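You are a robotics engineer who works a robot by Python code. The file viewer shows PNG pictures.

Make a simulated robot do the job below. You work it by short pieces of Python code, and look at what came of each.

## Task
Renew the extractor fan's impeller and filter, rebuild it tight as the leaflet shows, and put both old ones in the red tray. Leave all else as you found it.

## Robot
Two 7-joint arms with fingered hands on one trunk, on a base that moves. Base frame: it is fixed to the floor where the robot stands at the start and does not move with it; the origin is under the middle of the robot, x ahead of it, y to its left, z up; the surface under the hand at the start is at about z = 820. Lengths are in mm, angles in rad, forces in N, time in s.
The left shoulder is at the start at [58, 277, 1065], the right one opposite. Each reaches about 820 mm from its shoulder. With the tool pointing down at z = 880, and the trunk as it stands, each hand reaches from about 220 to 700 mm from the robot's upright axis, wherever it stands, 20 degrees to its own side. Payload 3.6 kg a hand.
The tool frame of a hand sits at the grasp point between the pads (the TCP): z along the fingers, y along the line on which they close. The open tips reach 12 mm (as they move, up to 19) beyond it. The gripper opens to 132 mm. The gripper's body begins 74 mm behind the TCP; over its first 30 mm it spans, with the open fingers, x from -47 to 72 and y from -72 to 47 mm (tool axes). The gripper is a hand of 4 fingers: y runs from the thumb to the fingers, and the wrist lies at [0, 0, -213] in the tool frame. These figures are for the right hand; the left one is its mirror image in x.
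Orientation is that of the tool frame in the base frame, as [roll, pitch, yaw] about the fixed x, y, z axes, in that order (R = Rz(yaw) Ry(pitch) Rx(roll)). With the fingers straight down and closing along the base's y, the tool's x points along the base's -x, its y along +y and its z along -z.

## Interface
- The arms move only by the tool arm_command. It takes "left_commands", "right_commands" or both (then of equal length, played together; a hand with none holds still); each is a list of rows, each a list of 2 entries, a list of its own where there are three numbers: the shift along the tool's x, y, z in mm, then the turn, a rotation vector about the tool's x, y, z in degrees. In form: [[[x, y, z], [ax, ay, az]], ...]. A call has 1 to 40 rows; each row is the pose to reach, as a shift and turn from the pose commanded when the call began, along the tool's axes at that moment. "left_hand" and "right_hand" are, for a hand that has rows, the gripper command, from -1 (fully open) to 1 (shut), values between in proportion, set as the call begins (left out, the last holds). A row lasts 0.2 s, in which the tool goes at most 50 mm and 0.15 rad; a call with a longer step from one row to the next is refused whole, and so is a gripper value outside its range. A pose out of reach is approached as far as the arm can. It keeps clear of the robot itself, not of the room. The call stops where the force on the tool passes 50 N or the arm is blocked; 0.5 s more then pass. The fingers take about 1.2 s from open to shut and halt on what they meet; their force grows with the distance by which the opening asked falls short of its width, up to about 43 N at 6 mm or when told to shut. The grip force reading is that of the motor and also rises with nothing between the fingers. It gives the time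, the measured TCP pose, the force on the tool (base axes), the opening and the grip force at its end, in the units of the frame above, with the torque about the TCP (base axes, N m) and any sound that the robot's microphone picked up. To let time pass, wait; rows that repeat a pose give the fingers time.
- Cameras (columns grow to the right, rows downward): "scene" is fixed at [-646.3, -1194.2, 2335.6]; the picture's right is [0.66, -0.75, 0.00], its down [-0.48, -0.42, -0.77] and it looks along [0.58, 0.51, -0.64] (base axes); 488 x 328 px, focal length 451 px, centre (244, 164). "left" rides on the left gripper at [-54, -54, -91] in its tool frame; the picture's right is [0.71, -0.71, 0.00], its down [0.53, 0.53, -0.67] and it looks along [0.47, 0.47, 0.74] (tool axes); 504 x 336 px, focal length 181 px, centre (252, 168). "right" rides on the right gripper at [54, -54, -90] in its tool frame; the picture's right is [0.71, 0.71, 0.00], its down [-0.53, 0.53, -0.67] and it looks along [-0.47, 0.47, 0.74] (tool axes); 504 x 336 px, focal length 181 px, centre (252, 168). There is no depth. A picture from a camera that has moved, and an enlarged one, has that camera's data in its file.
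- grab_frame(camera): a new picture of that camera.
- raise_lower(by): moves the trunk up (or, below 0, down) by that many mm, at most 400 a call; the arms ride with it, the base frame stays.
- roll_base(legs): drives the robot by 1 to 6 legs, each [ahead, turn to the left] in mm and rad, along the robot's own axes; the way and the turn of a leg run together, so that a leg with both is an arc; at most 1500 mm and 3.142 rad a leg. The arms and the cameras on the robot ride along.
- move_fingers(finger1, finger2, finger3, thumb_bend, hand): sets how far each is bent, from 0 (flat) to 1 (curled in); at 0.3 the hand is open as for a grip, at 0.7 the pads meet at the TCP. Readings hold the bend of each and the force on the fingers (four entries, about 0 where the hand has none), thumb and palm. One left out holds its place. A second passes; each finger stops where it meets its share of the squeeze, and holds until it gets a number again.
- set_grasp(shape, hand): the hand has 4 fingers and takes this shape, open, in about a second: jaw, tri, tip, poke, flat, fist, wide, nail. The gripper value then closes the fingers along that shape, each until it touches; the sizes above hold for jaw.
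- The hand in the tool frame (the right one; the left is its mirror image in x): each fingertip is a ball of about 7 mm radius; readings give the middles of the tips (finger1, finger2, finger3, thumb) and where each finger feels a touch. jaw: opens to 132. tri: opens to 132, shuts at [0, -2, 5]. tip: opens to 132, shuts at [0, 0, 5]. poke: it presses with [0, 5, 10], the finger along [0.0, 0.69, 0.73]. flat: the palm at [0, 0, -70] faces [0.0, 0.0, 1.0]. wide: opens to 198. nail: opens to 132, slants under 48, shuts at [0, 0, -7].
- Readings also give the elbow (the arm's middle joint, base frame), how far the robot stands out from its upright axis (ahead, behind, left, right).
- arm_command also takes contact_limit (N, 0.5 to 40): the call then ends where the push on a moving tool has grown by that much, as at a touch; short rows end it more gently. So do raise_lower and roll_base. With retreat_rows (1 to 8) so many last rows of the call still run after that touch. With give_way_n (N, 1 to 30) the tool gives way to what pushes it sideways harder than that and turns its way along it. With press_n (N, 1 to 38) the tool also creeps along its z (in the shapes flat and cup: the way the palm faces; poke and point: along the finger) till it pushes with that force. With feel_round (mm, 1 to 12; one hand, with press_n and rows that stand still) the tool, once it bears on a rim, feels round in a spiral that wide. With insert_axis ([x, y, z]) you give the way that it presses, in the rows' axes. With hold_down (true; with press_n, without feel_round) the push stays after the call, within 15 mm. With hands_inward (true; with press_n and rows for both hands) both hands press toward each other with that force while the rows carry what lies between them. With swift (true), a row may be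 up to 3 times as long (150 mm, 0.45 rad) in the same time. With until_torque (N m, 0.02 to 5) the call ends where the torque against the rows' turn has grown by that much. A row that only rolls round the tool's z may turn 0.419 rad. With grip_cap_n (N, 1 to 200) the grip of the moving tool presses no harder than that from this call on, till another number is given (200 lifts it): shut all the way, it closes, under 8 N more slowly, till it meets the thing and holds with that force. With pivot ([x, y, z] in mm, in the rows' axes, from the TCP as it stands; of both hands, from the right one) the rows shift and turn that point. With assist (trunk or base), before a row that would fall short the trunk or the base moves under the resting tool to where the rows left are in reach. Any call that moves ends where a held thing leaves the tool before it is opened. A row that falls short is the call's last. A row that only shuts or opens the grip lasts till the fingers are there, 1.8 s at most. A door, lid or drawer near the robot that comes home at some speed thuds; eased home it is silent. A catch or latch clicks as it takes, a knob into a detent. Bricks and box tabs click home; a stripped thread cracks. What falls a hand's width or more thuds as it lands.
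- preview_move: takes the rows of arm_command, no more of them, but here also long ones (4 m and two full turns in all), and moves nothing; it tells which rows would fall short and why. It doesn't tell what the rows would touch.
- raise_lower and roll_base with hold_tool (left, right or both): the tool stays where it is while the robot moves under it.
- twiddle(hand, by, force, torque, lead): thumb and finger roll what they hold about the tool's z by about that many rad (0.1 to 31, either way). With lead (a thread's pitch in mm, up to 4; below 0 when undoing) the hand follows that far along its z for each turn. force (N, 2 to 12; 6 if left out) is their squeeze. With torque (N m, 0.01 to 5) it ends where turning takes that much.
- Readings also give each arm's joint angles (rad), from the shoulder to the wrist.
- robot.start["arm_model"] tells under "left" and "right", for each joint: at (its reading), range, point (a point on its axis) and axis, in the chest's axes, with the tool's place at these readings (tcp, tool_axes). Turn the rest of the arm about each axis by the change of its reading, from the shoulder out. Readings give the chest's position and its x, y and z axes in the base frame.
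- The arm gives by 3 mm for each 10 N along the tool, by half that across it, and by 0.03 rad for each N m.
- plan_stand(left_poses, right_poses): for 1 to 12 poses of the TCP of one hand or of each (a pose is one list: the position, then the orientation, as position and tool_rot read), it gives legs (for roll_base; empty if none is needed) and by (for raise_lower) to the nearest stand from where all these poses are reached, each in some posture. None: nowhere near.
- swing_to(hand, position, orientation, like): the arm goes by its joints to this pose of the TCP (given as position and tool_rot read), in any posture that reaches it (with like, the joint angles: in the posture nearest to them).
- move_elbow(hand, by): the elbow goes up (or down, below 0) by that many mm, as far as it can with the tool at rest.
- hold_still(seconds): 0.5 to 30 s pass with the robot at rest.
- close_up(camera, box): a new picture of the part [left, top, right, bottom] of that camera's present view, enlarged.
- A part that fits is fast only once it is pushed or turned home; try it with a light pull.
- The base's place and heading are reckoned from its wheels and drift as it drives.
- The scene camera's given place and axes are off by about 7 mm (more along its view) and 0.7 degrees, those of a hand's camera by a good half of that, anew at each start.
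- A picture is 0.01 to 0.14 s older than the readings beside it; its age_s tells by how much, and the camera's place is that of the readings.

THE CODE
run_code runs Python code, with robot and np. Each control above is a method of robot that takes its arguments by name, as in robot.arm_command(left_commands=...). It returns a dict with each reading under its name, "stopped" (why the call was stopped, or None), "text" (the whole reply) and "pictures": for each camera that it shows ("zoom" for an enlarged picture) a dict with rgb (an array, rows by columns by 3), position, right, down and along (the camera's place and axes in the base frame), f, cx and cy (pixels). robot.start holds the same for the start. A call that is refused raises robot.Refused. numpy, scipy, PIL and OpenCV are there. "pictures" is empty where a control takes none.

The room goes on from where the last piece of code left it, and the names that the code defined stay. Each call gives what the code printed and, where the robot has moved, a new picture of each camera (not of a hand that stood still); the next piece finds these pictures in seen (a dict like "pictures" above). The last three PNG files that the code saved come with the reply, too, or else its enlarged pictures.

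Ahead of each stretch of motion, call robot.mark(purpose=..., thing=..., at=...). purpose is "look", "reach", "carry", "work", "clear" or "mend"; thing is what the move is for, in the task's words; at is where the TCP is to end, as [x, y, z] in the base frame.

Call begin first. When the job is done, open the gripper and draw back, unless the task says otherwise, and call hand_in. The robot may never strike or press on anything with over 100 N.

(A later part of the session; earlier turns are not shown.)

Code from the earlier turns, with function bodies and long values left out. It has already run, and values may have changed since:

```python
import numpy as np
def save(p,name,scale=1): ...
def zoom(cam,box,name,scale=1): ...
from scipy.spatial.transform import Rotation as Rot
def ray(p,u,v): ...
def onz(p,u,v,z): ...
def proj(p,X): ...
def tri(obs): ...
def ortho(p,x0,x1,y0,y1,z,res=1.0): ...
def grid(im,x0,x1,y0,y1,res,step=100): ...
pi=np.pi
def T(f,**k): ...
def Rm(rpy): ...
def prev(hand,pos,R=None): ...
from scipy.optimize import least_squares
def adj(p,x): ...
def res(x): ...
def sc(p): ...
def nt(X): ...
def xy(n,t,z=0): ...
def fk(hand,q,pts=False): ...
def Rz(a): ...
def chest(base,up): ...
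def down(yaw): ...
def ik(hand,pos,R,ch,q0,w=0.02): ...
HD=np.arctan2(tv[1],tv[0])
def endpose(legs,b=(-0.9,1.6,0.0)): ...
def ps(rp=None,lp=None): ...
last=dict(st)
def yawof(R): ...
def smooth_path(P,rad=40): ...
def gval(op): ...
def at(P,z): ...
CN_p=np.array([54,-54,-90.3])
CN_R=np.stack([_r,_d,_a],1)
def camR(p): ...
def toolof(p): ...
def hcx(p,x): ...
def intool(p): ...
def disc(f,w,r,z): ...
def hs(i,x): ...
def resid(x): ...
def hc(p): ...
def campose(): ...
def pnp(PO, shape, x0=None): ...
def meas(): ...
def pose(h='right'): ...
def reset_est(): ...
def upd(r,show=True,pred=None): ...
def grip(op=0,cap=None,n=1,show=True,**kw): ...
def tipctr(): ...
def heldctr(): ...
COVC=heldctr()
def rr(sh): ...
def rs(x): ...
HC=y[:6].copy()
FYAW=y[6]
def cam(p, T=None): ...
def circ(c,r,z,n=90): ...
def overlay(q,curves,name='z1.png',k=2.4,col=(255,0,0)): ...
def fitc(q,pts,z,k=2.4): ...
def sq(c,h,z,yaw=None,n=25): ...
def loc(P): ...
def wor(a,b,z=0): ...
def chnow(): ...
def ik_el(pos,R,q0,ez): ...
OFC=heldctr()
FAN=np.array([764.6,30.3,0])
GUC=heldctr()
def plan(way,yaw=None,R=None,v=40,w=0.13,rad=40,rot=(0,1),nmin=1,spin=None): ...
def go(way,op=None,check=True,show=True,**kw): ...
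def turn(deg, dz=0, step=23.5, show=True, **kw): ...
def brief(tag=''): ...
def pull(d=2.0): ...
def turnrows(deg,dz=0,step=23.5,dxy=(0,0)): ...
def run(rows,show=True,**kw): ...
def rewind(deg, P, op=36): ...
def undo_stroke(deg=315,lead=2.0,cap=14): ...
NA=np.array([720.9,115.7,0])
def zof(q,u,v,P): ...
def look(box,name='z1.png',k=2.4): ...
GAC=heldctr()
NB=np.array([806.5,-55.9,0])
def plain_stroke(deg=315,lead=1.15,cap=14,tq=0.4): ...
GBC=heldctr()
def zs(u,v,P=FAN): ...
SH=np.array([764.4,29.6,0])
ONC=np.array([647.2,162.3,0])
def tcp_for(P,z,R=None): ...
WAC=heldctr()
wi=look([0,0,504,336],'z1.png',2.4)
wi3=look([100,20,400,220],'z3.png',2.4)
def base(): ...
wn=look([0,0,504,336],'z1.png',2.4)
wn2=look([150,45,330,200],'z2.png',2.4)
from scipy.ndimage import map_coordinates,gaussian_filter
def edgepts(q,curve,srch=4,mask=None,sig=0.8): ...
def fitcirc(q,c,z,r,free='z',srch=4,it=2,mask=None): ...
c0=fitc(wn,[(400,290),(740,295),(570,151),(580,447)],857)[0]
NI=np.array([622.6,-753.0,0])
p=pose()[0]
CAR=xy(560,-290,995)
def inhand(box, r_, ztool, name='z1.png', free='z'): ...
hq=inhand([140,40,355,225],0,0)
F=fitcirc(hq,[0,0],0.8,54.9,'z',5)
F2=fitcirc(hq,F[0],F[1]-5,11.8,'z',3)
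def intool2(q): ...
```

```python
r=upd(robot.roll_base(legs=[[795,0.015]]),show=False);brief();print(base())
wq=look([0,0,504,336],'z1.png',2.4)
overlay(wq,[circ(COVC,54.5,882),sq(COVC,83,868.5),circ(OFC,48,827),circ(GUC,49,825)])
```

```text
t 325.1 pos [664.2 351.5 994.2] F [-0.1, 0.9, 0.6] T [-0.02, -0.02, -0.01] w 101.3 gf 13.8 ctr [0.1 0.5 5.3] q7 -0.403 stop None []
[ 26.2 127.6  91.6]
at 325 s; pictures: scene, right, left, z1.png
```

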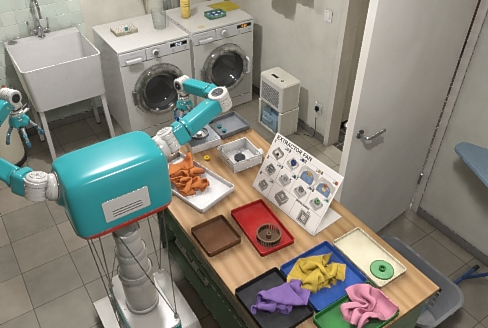

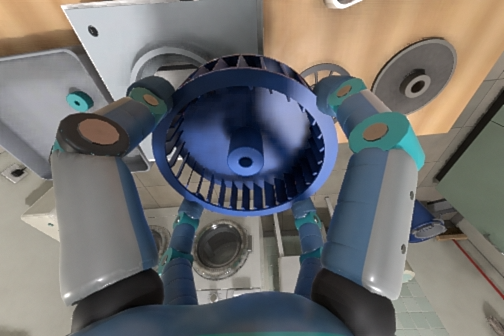

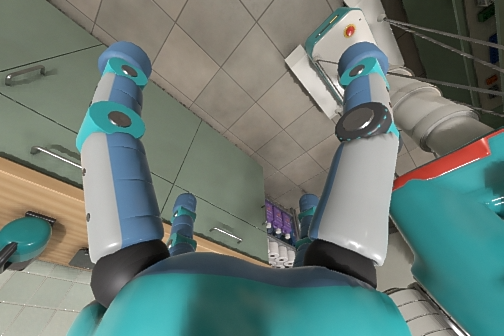

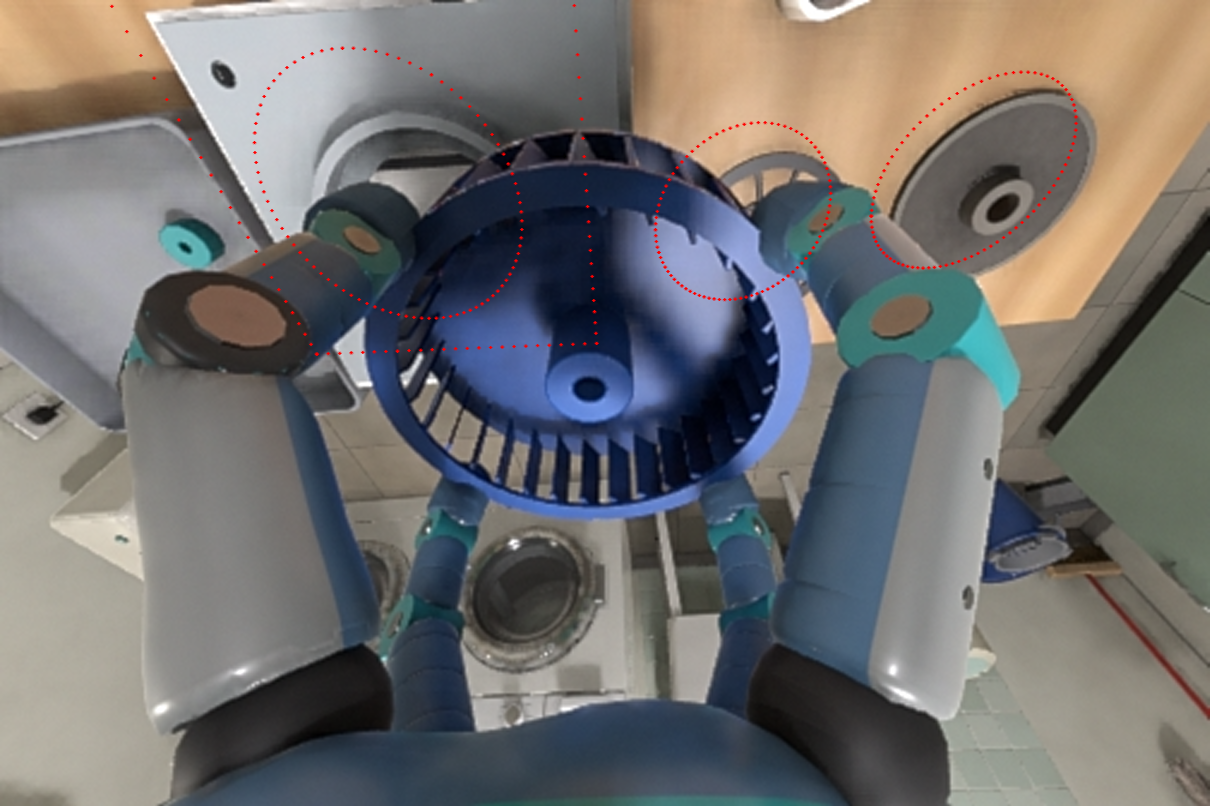

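```python
def fit2d(A,B):
    A=np.array(A)[:,:2];B=np.array(B)[:,:2];a=A-A.mean(0);b_=B-B.mean(0)
    th=np.arctan2((a[:,0]*b_[:,1]-a[:,1]*b_[:,0]).sum(),(a*b_).sum());R2=Rz(th)[:2,:2];t=B.mean(0)-R2@A.mean(0)
    return np.array([t[0],t[1],th]),np.linalg.norm(A@R2.T+t-B,axis=1)
DR=np.zeros(3)   # first frame -> present odometry frame
def W(P,z=None,D=None):
    D=DR if D is None else D
    X=Rz(D[2])@at(P,0)+[D[0],D[1],0];X[2]=P[2] if z is None else z;return X
def Winv(P):
    X=Rz(-DR[2])@(at(P,0)-[DR[0],DR[1],0]);X[2]=P[2];return X
PLP=np.array([742.9,311.4,0])
holeB=PLP+Rz(FYAW)@np.array([67.5,-67.7,0])
Aold=[OFC,GAC,holeB]
Bnew=[onz(wq,1003/2.4,208/2.4,839),onz(wq,184/2.4,248/2.4,840),onz(wq,223/2.4,73/2.4,868.5)]
DR,e=fit2d(Aold,Bnew);print(DR[:2],np.degrees(DR[2]),e,[nt(b_)[:2]-nt(a_)[:2] for a_,b_ in zip(Aold,Bnew)])
def tbase():
    x,y,h=last['robot x, y, heading'];v=nt(Winv(np.array([x,y,0.])));return np.array([v[0],v[1],np.degrees(h-DR[2]-HD)+90])
print(tbase())
zoom('scene',[85,235,235,328],'z2.png',2);pass
```

```text
[-27.8  40.9] -2.8514544765688266 [ 5.4 18.4 22.6] [array([-16. ,  10.4]), array([-12.6, -26.6]), array([-12.3,  18.6])]
[59.5 99.2 94.4]
at 325 s; pictures: z2.png
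```

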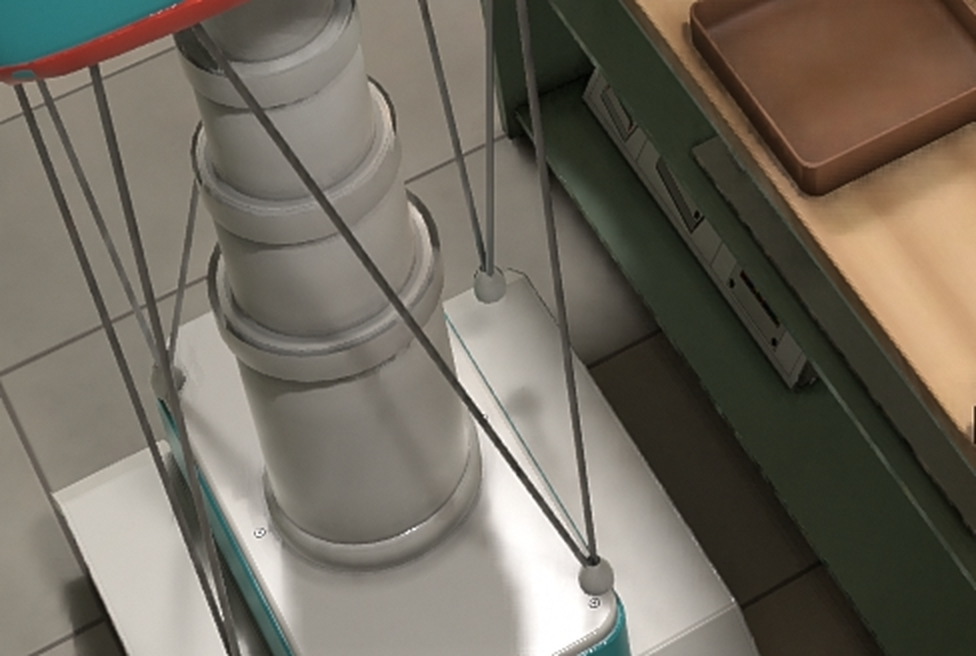

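```python
DR=np.zeros(3)
Aold=[OFC,GBC,holeB]
DR,e=fit2d(Aold,Bnew);print(DR[:2],np.degrees(DR[2]),e,[nt(b_)[:2]-nt(a_)[:2] for a_,b_ in zip(Aold,Bnew)])
print(tbase())
zq=sc(zoom('scene',[85,235,235,328],'tmp.png',2))
for a,b_ in (((510,293),(488,285)),((608,590),(595,577)),((186,382),(168,382))):
    print(nt(onz(zq,a[0]/2,a[1]/2,270)),nt(onz(zq,b_[0]/2,b_[1]/2,270)))
overlay(wq,[circ(W(PLP),54.5,882),sq(W(PLP),83,868.5,FYAW+DR[2]),circ(W(OFC),48,827),circ(W(GUC),49,825)])
```

```text
[ 0.8 -0.1] 1.6912028818636877 [1.  1.6 1.8] [array([-16. ,  10.4]), array([-13.6,  24.5]), array([-12.3,  18.6])]
[ 29.1 126.7  89.9]
[196.9 214.7 270. ] [184.8 232.6 270. ]
[138.1 -84.  270. ] [134.8 -68.2 270. ]
[-67.2 280.7 270. ] [-79.7 288.9 270. ]
at 325 s; pictures: tmp.png, z1.png
```

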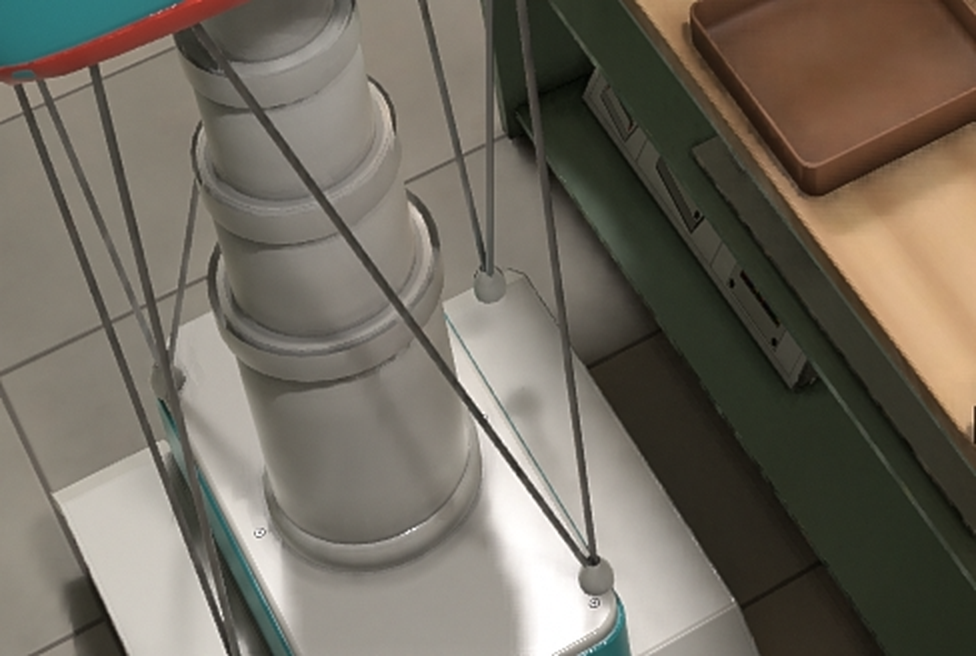

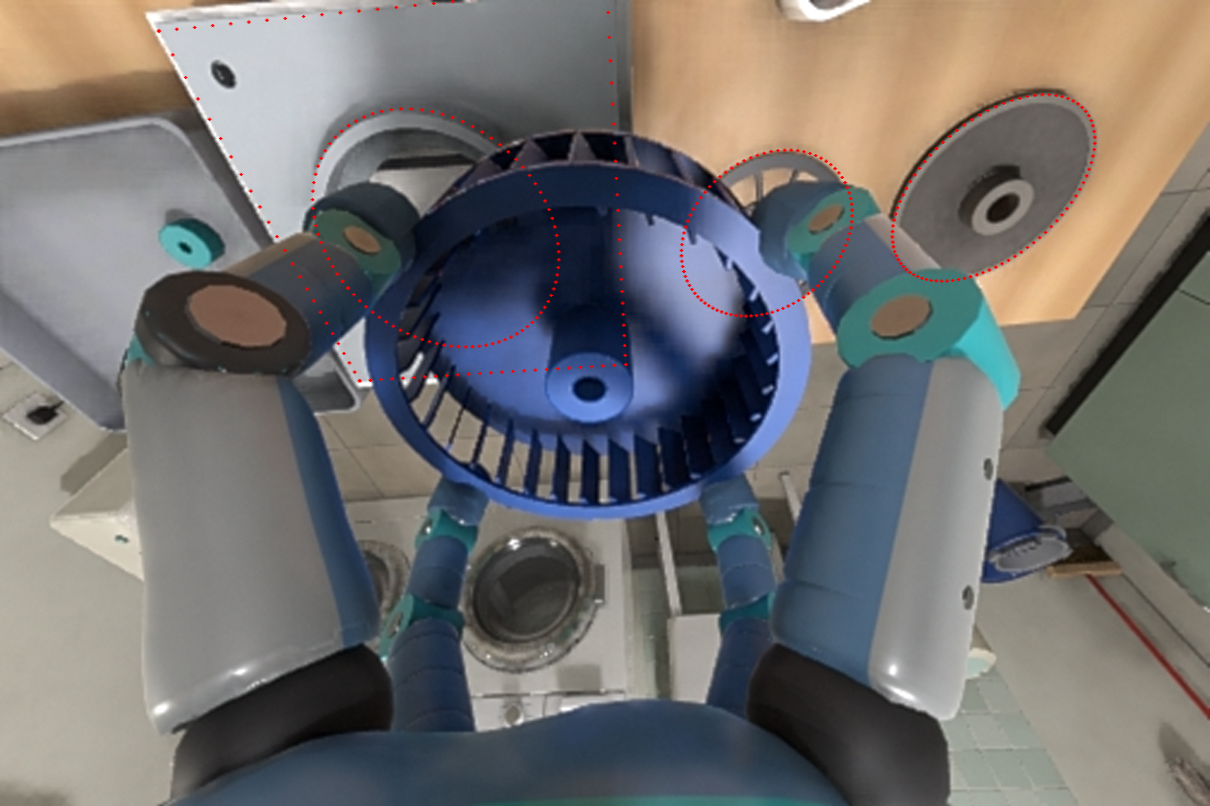

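```python
r=upd(robot.roll_base(legs=[[65,0],[55,-0.275]]),show=False);brief();print(tbase())
wq=look([0,0,504,336],'z1.png',2.4)
overlay(wq,[circ(W(PLP),54.5,882),sq(W(PLP),83,868.5,FYAW+DR[2]),circ(W(OFC),48,827),circ(W(GUC),49,825),circ(W(WAC),16.5,838,30),sq(W(FAN),85,888,FYAW+DR[2])])
```

```text
t 327.6 pos [732.5 296.9 992.5] F [-0.5, -0.3, -1.5] T [0.0, -0.01, -0.01] w 101.2 gf 13.8 ctr [0.1 0.5 5. ] q7 -0.403 stop None []
[ 24.6 245.6  74.6]
at 328 s; pictures: scene, right, left, z1.png
```

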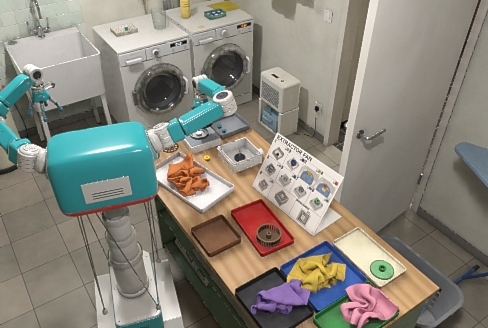

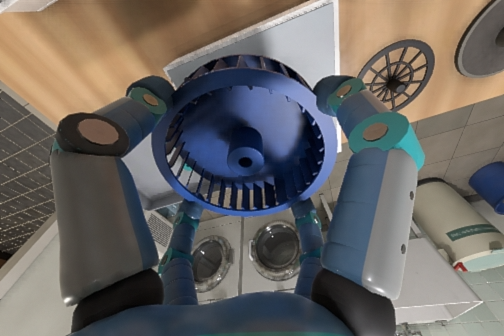

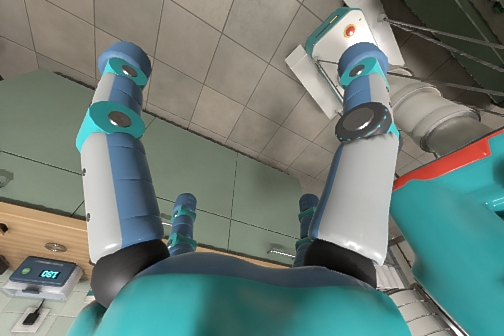

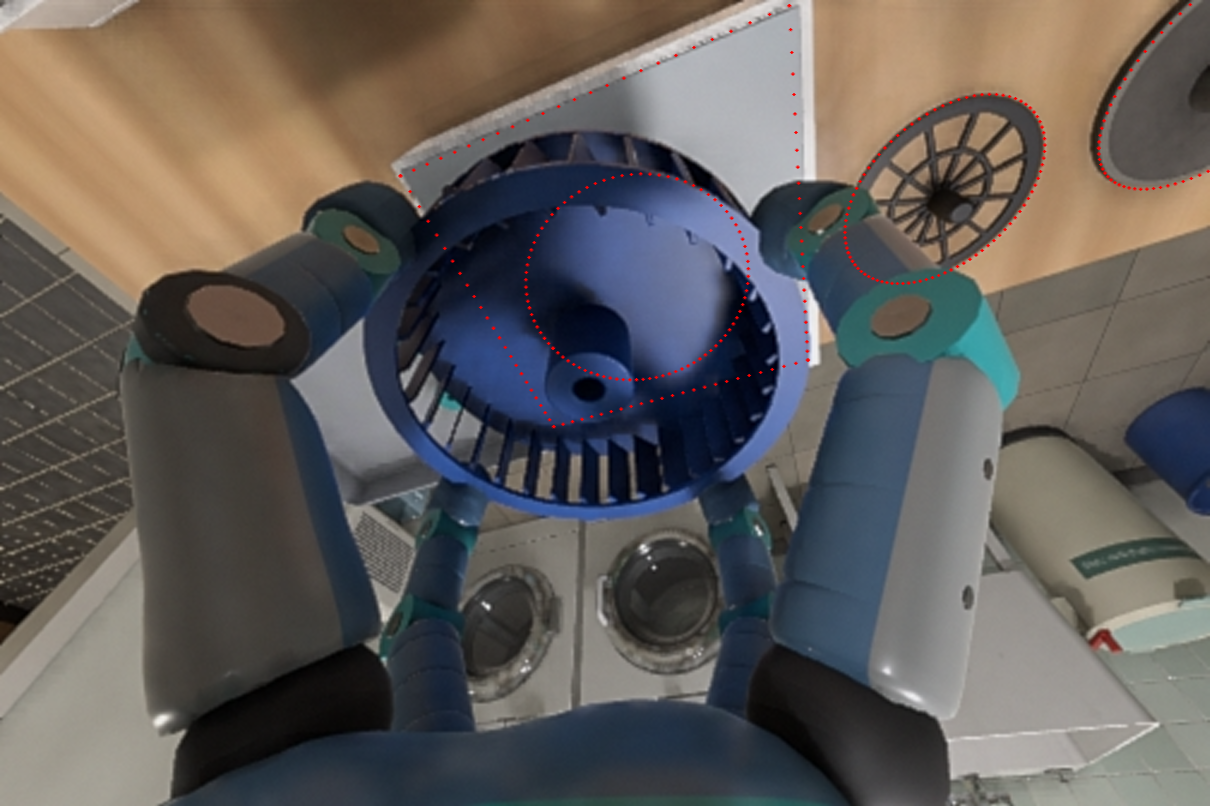

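```python
def pv(P,yaw,via=None):
    rows=plan((via or [])+[P],yaw=yaw,v=45,w=0.145)
    print(nt(Winv(P)).round(),yaw,robot.preview_move(right_commands=rows)['text'].split('\n')[0][:230])
pv(W(GAC,838),120,[W(GAC,950)]);pv(W(GBC,838),120);pv(W(NB,905),150,[W(NB,960)]);pv(W(SH,875),185,[W(SH,960)]);pv(W(ONC,834),208,[W(ONC,950)]);pv(W(OFC,839),180)
ya=np.radians(187);cd=np.array([np.cos(ya+pi/4),np.sin(ya+pi/4),0])
Pv=W(SH,965)-cd*55
print(nt(Winv(Pv)))
r=go([at(Pv,975)*0.7+pose()[0]*0.3,Pv],yaw=187,rad=30,show=False);brief()
ws=look([0,0,504,336],'z1.png',2.4)
def fanmodel(D=None):
    D=DR if D is None else D
    return [sq(W(FAN,D=D),84.5,888,FYAW+D[2]),circ(W(SH,D=D),2.2,885,10),circ(W(SH,D=D),30,843,50),circ(W(NA,D=D),2.2,902,10),circ(W(NB,D=D),2.2,902,10),circ(W(NA,D=D),7,888,20),circ(W(NB,D=D),7,888,20)]
overlay(ws,fanmodel())
```

```text
[785. 554. 838.] 120 every row is in reach
[786. 503. 838.] 120 every row is in reach
[790. 171. 905.] 150 every row is in reach
[726. 241. 875.] 185 every row is in reach
[576. 336. 834.] 208 every row is in reach
[340. 533. 839.] 180 every row is in reach
[747.8 291.8 965. ]
 t 330.5 pos [797.2  97.7 963.8] F [0.1, 0.6, -1.0] T [0.02, 0.02, -0.01] w 100.8 gf 14.1 ctr [0.1 0.5 5. ] q7 -1.002 stop None []
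at 330 s; pictures: scene, right, z1.png
```

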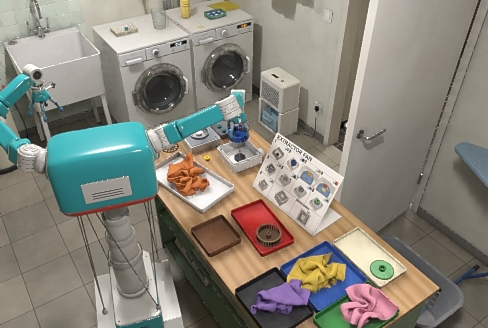

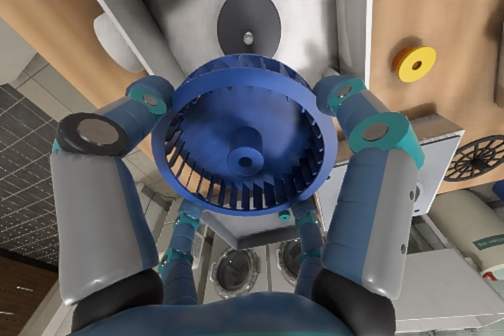

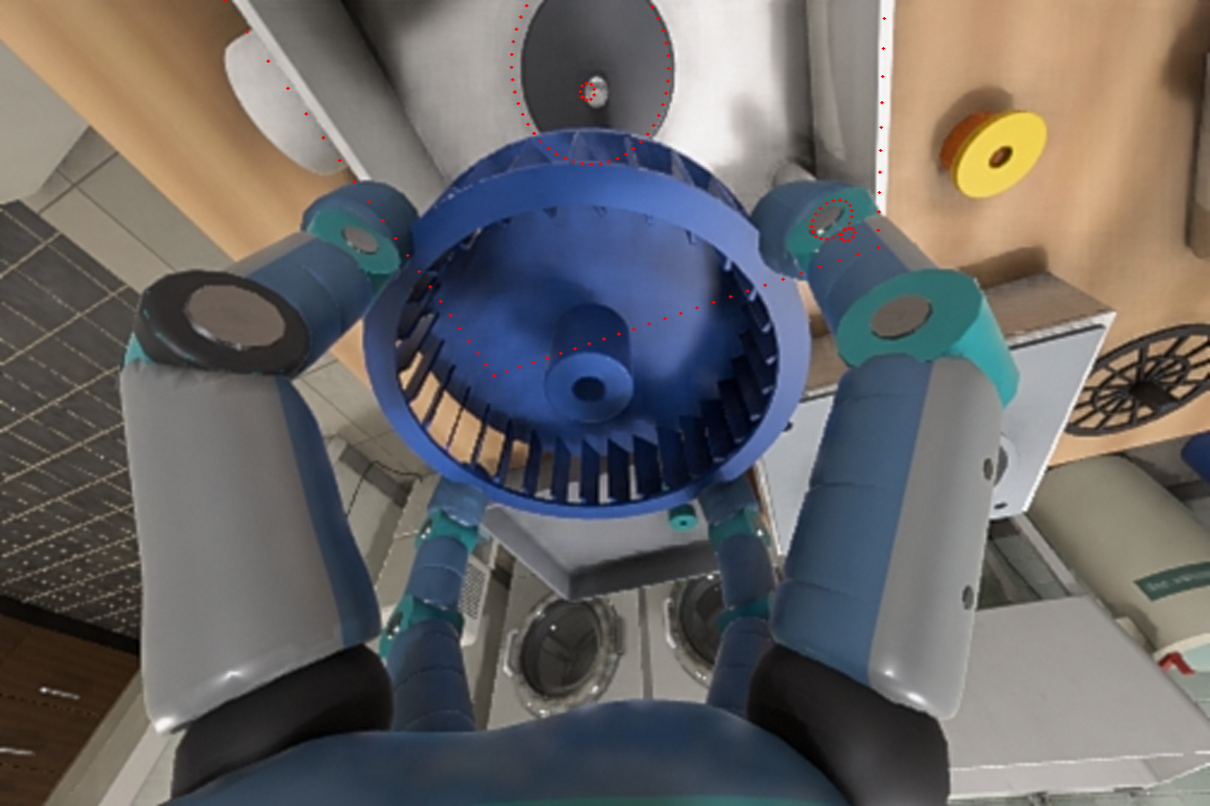

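```python
ws2=look([205,0,295,60],'z1.png',2)
ws3=look([380,30,504,200],'z2.png',2)
P1=onz(ws,597/2.4,91/2.4,885);print(P1,W(SH))
F=fitcirc(ws2,P1,843,30,'r',14,it=3,mask=lambda uv:uv[1]<280);print('motor',F)
F1=fitcirc(ws3,onz(ws,1001/2.4,156/2.4,838),838,16.5,'r',6);print('washer',F1,W(WAC))
overlay(ws2,[circ(F[0],F[2],843),circ(P1,2.2,885,12),circ(P1,4,871,16)],'z3.png',2)
```

```text
[761.6  53.8 885. ] [764.   52.1   0. ]
motor (array([762.5,  54.9]), 843, np.float64(29.77), 48, 0.04)
washer (array([640.8, 185.4]), 838, np.float64(16.63), 120, 0.07) [642.7 182.1 835. ]
at 330 s; pictures: z1.png, z2.png, z3.png
```

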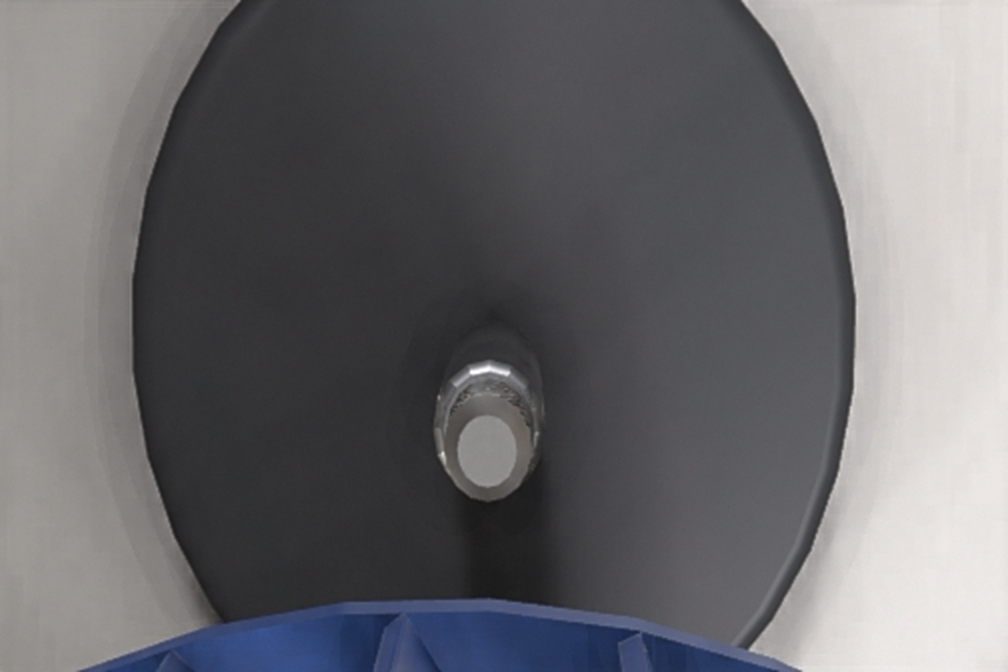

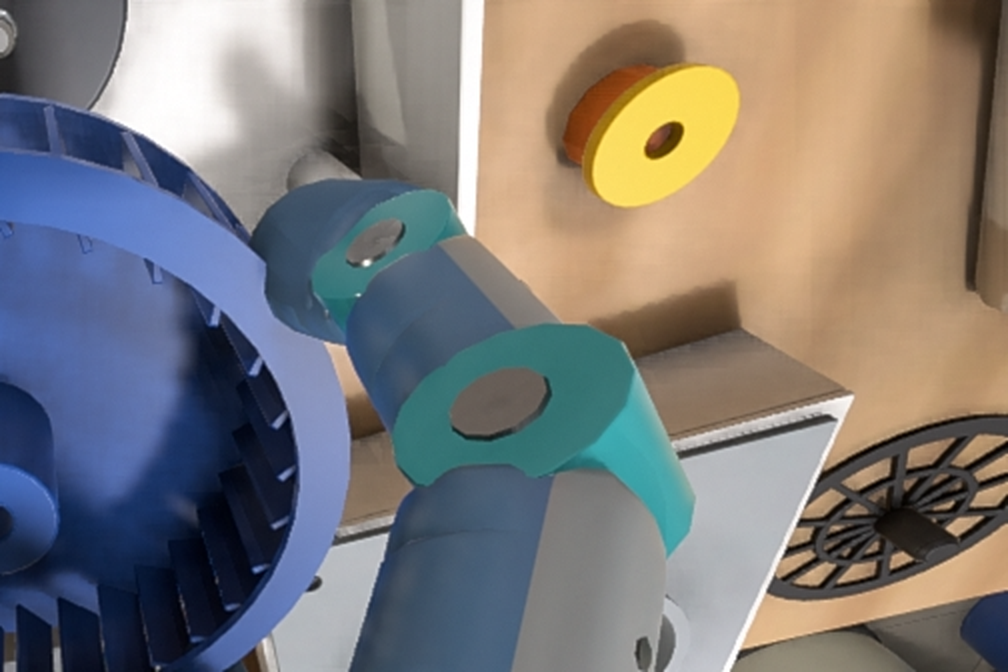

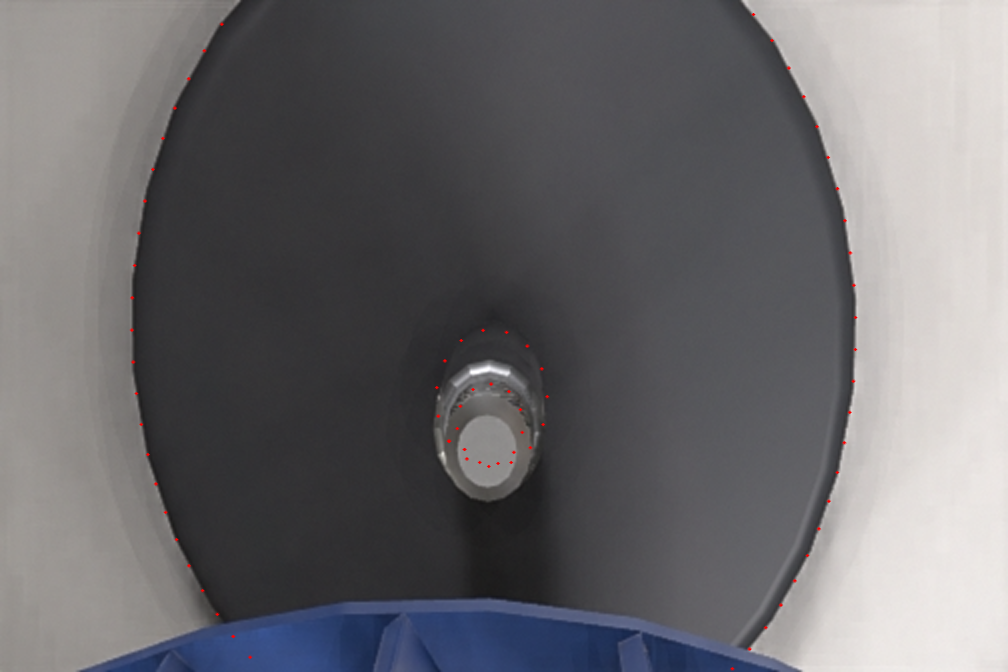

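```python
Ps=onz(ws2,487/2,451/2,885);print(Ps)
DR[:2]+=(at(Ps,0)-W(SH,0))[:2]
def held_off(c2): # offset fitted in the tool-riding frame -> base
    return at(pose()[1]@np.array([c2[0],-c2[1],0]),0)
hq=intool2(zoom('right',[140,40,355,225],'tmp.png',2.4));F=fitcirc(hq,[0,0],1.4,54.9,'z',5);print(F);IOFF=F[0]
P=W(SH,922)-held_off(IOFF)
r=go([at(P,945),P],yaw=187,rad=20,v=20,show=False);brief()
ws=look([0,0,504,336],'z1.png',2.4)
overlay(ws,fanmodel())
zf9=zoom('scene',[215,127,269,168],'z2.png',2.5)
```

```text
[762.6  54.8 885. ]
(array([-0.9, -0. ]), np.float64(1.55), 54.9, 103, 0.14)
 t 332.9 pos [761.9  54.6 922.9] F [0.0, -0.1, -0.6] T [0.01, -0.01, 0.0] w 100.8 gf 14.0 ctr [0.1 0.5 5. ] q7 -1.051 stop None []
at 333 s; pictures: scene, right, tmp.png, z1.png, z2.png
```

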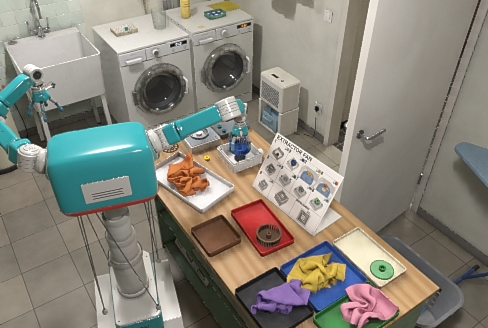

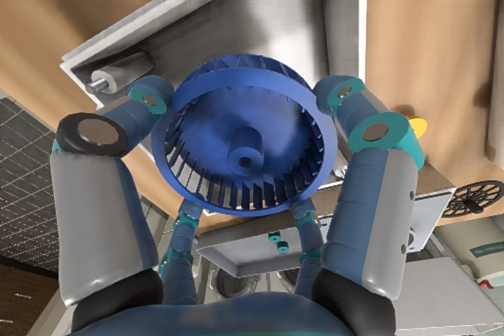

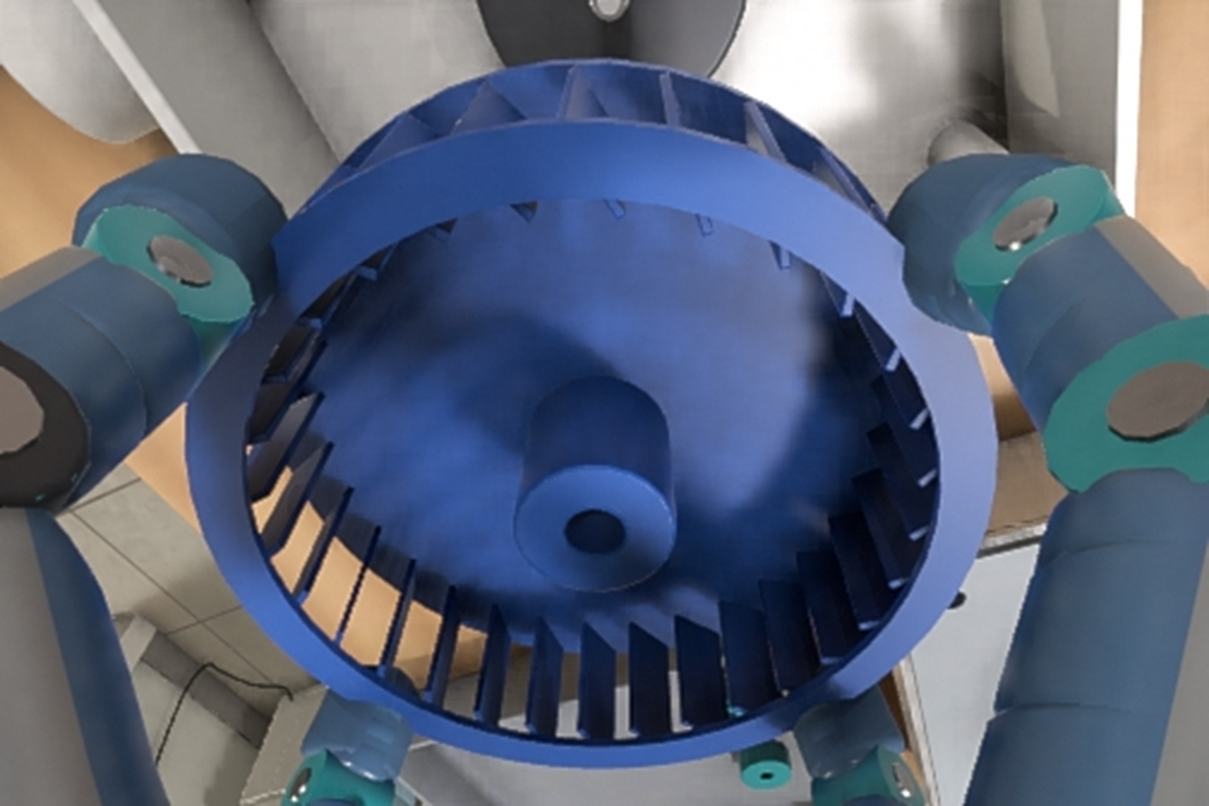

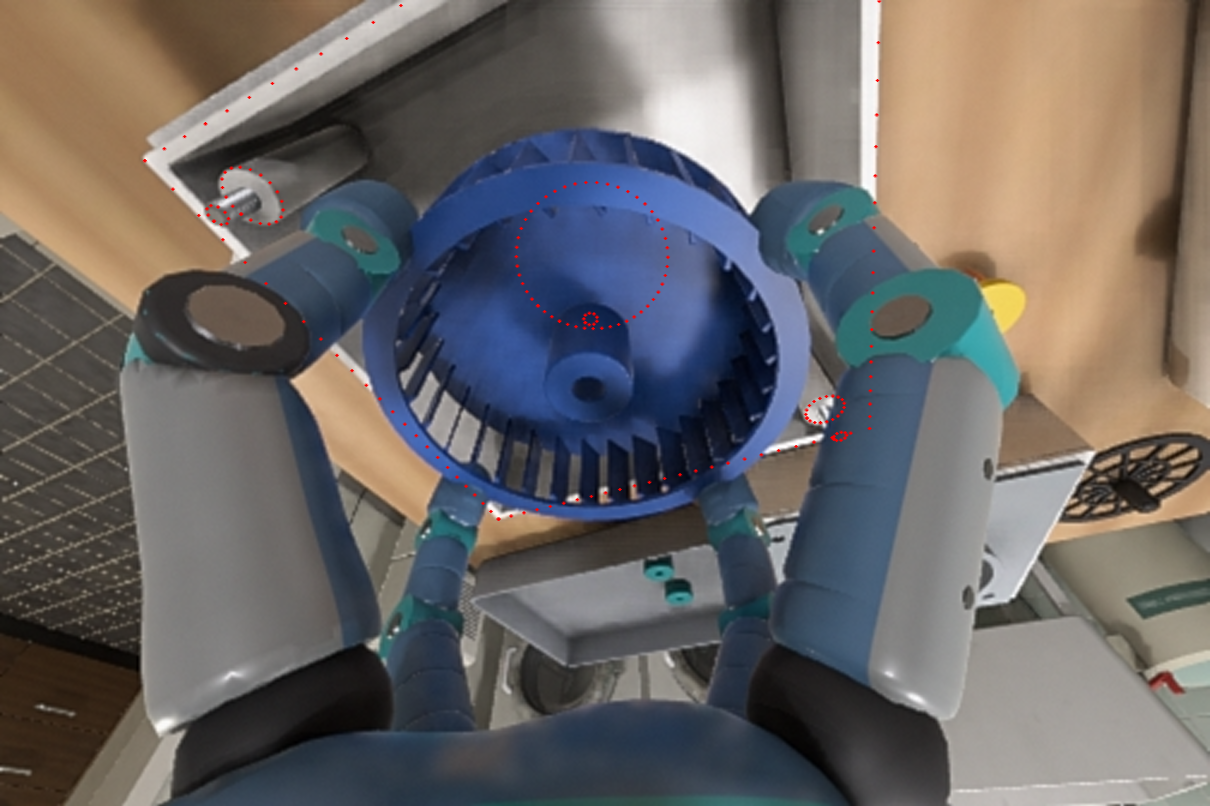

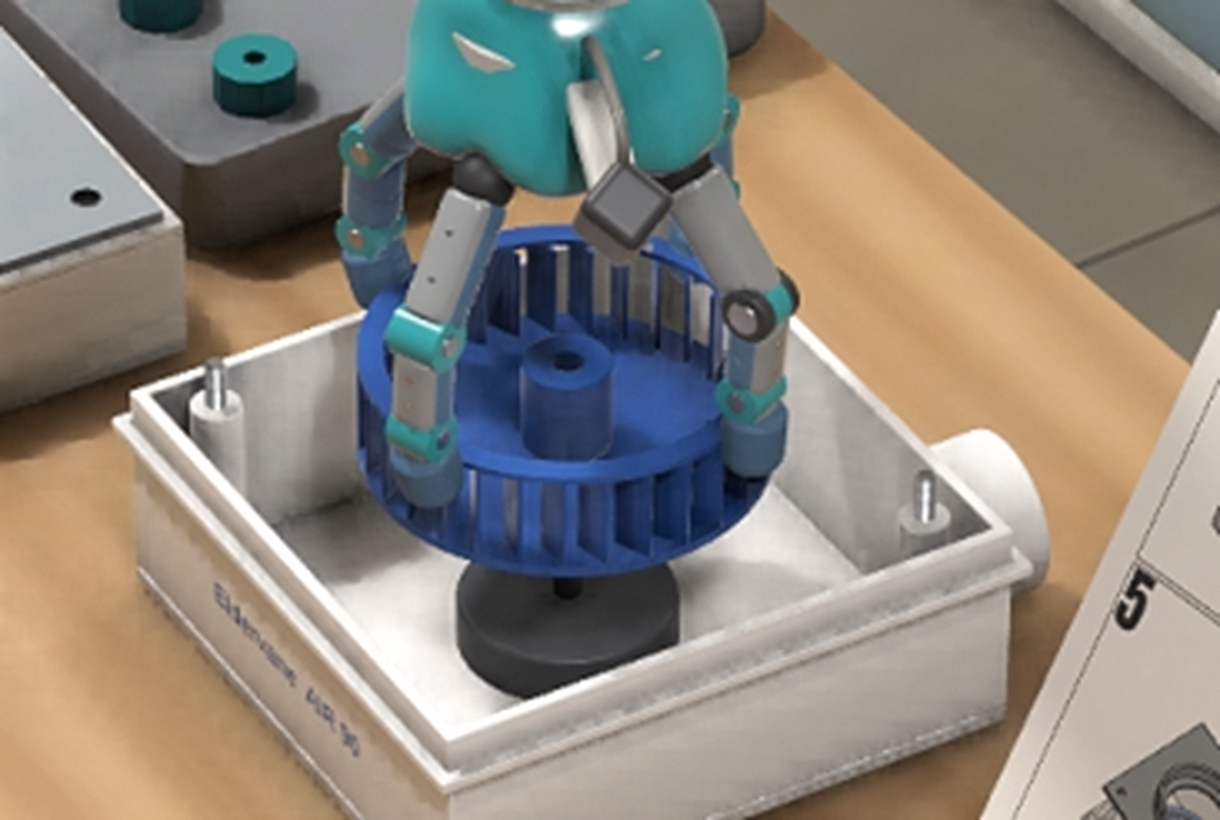

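```python
robot.mark(purpose='carry',thing='new impeller',at=at(P,874.5).round().tolist())
r=go([at(P,870)+[0.3,-0.3,0]],v=4,contact_limit=6)
wi4=look([100,20,400,220],'z1.png',2.4)
zf9=zoom('scene',[215,127,269,168],'z2.png',2.5)
```

```text
t 336.8 contact_force: [0.0, -0.1, 3.2] | torque: [-0.1, 0.0, 0.02] | grip_width: 100.7 | grip_force: 13.6 | finger forces: [12.8, 13.2, 13.0, 0.0, 9.0, 0.0] | fingertips: [[57.0, -0.5, 4.5], [-0.1, 57.9, 5.0], [-56.8, -0.1, 4.6], [-0.6, -58.0, 5.9]] | touch: [[53.1, 0.3, 4.9], [-0.7, 53.0, 5.3], [-53.9, -0.1, 5.2], [0.0, -53.7, 4.5]] | joint angles: [0.956, 2.152, -1.765, 1.775, 2.014, -0.815, -1.042] | right joints allow a turn about the tool's z of: [4.189, -1.92] | robot x, y, heading: [86.0, 231.6, 1.05] | stopped in row 16 (right hand): the force on the tool changed by as much as was asked; the commanded pose now lies on the row's line, as far along as the tool got
   meas [763.3  56.3 874.4] est [763.3  56.3 874.4] nt [717.4 266.7 874.4] tilt [1.7 2.8] yaw -173.3 elbow nt [ 564.  104. 1274.]
at 337 s; pictures: scene, right, z1.png, z2.png
```

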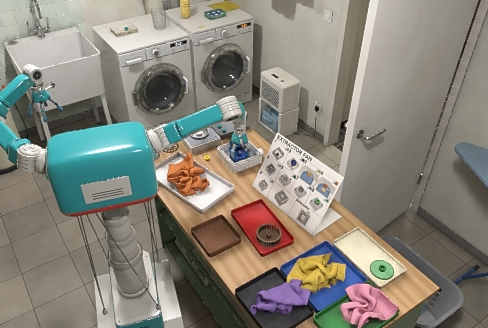

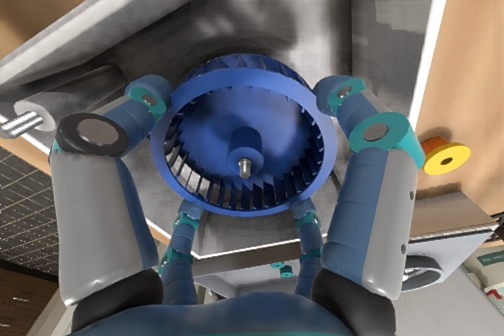

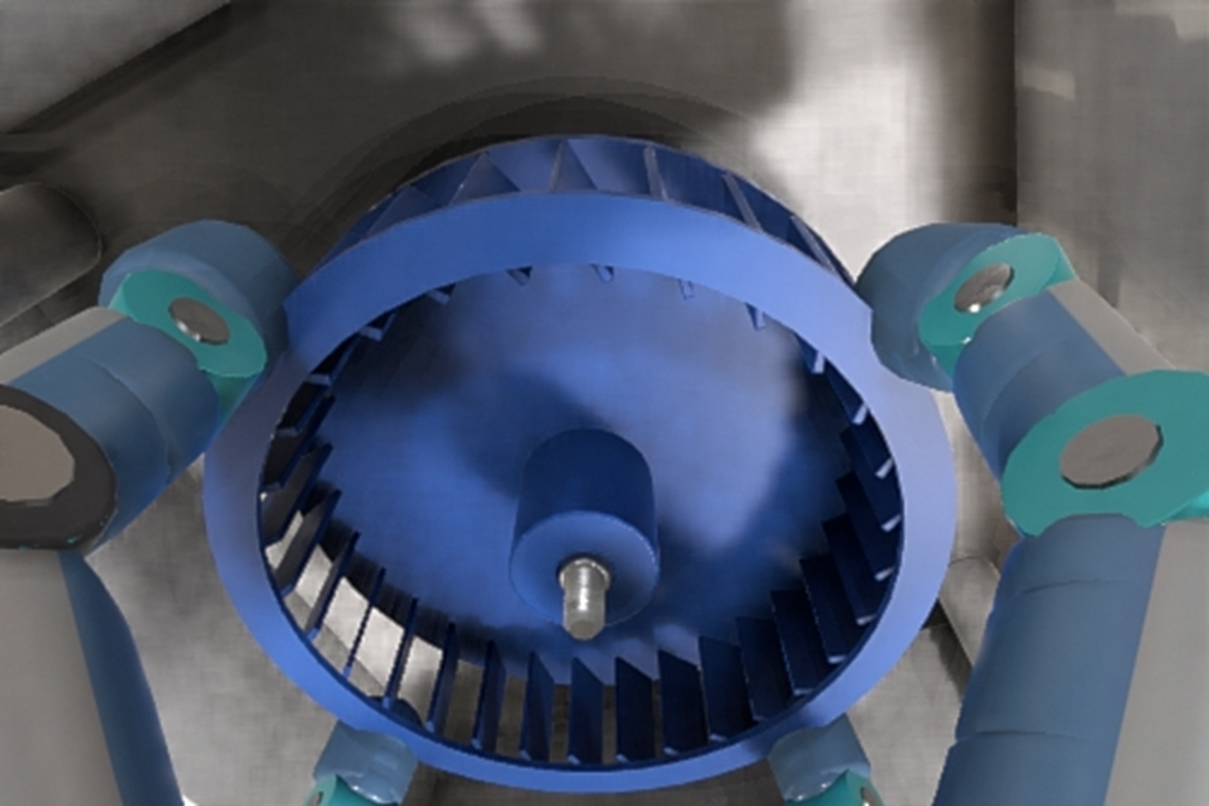

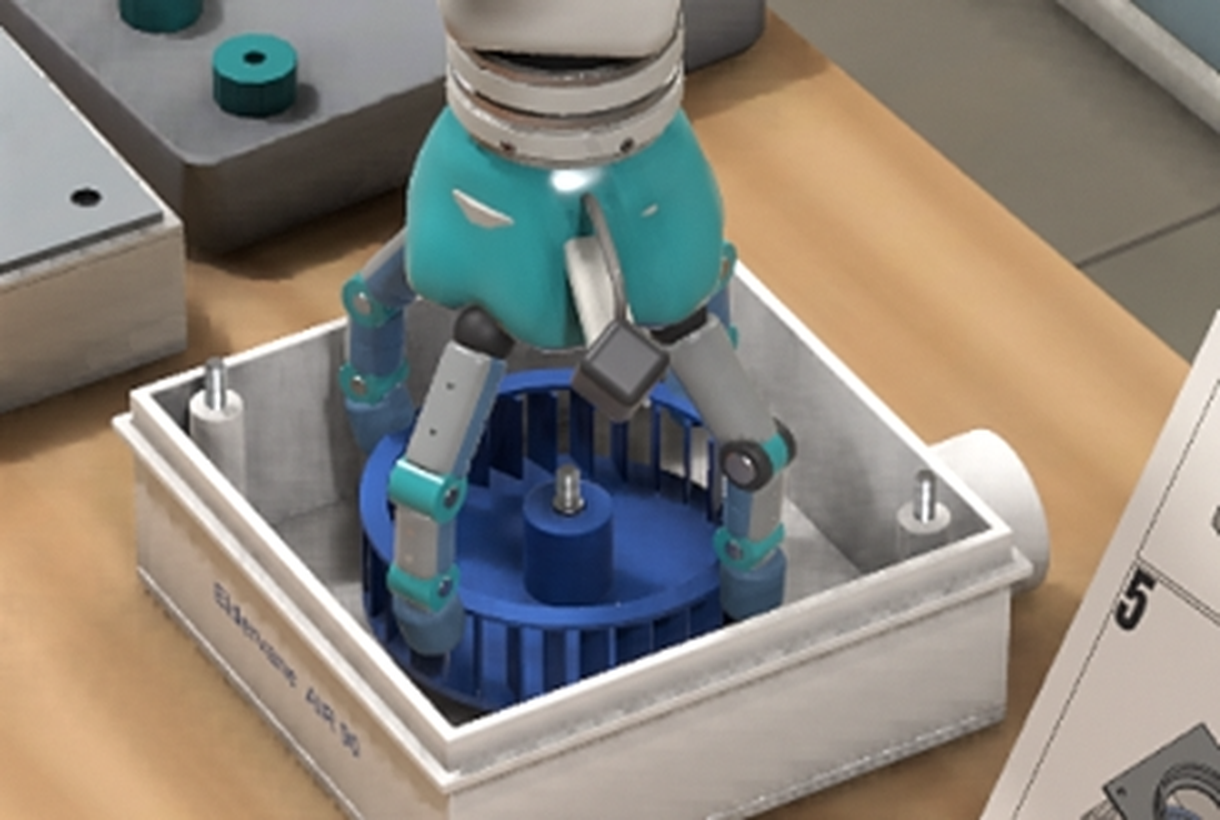

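```python
robot.mark(purpose='clear',thing='new impeller',at=at(pose()[0],930).round().tolist())
r=run([[[0,0,-0.6],[0,0,0]]]*3,show=False,right_hand=gval(124));brief()
wi5=look([100,20,400,220],'z2.png',2.4)
F=fitcirc(wi5,W(SH),876,54.9,'z',5);print('impeller',F,W(SH))
WA2=np.array([640.9,185.2,0])
robot.mark(purpose='reach',thing='washer',at=at(WA2,840.5).round().tolist())
p=pose()[0]
r=go([at(p,912)],show=False)
r=go([at(p,940)+(at(WA2,0)-at(p,0))*0.1,at(WA2,935),at(WA2,865)],rad=[20,25],op=48,yaw=208,v=30,show=False);brief()
ww=look([150,60,350,193],'z1.png',2.4)
F=fitcirc(ww,WA2,838.5,16.6,'z',7);print(F)
overlay(ww,[circ(F[0],16.6,F[1],40)])
zf10=zoom('scene',[215,132,269,168],'z3.png',2.5)
```

```text
t 338.6 pos [762.1  55.5 873.2] F [0.2, 0.0, -0.7] T [-0.02, 0.01, 0.01] w 124.9 gf 0.1 ctr [-0.9  0.2  5.2] q7 -1.045 stop None []
impeller (array([764. ,  55.4]), np.float64(877.18), 54.9, 117, 0.13) [762.6  54.8   0. ]
 t 341.9 pos [639.6 184.2 863.1] F [0.2, -0.3, -0.6] T [0.0, 0.01, -0.01] w 48.3 gf 0.0 ctr [-0.1  0.3  4.9] q7 -0.569 stop None []
(array([643.8, 186. ]), np.float64(839.58), 16.6, 73, 0.18)
at 342 s; pictures: scene, right, z2.png, z1.png, z3.png
```

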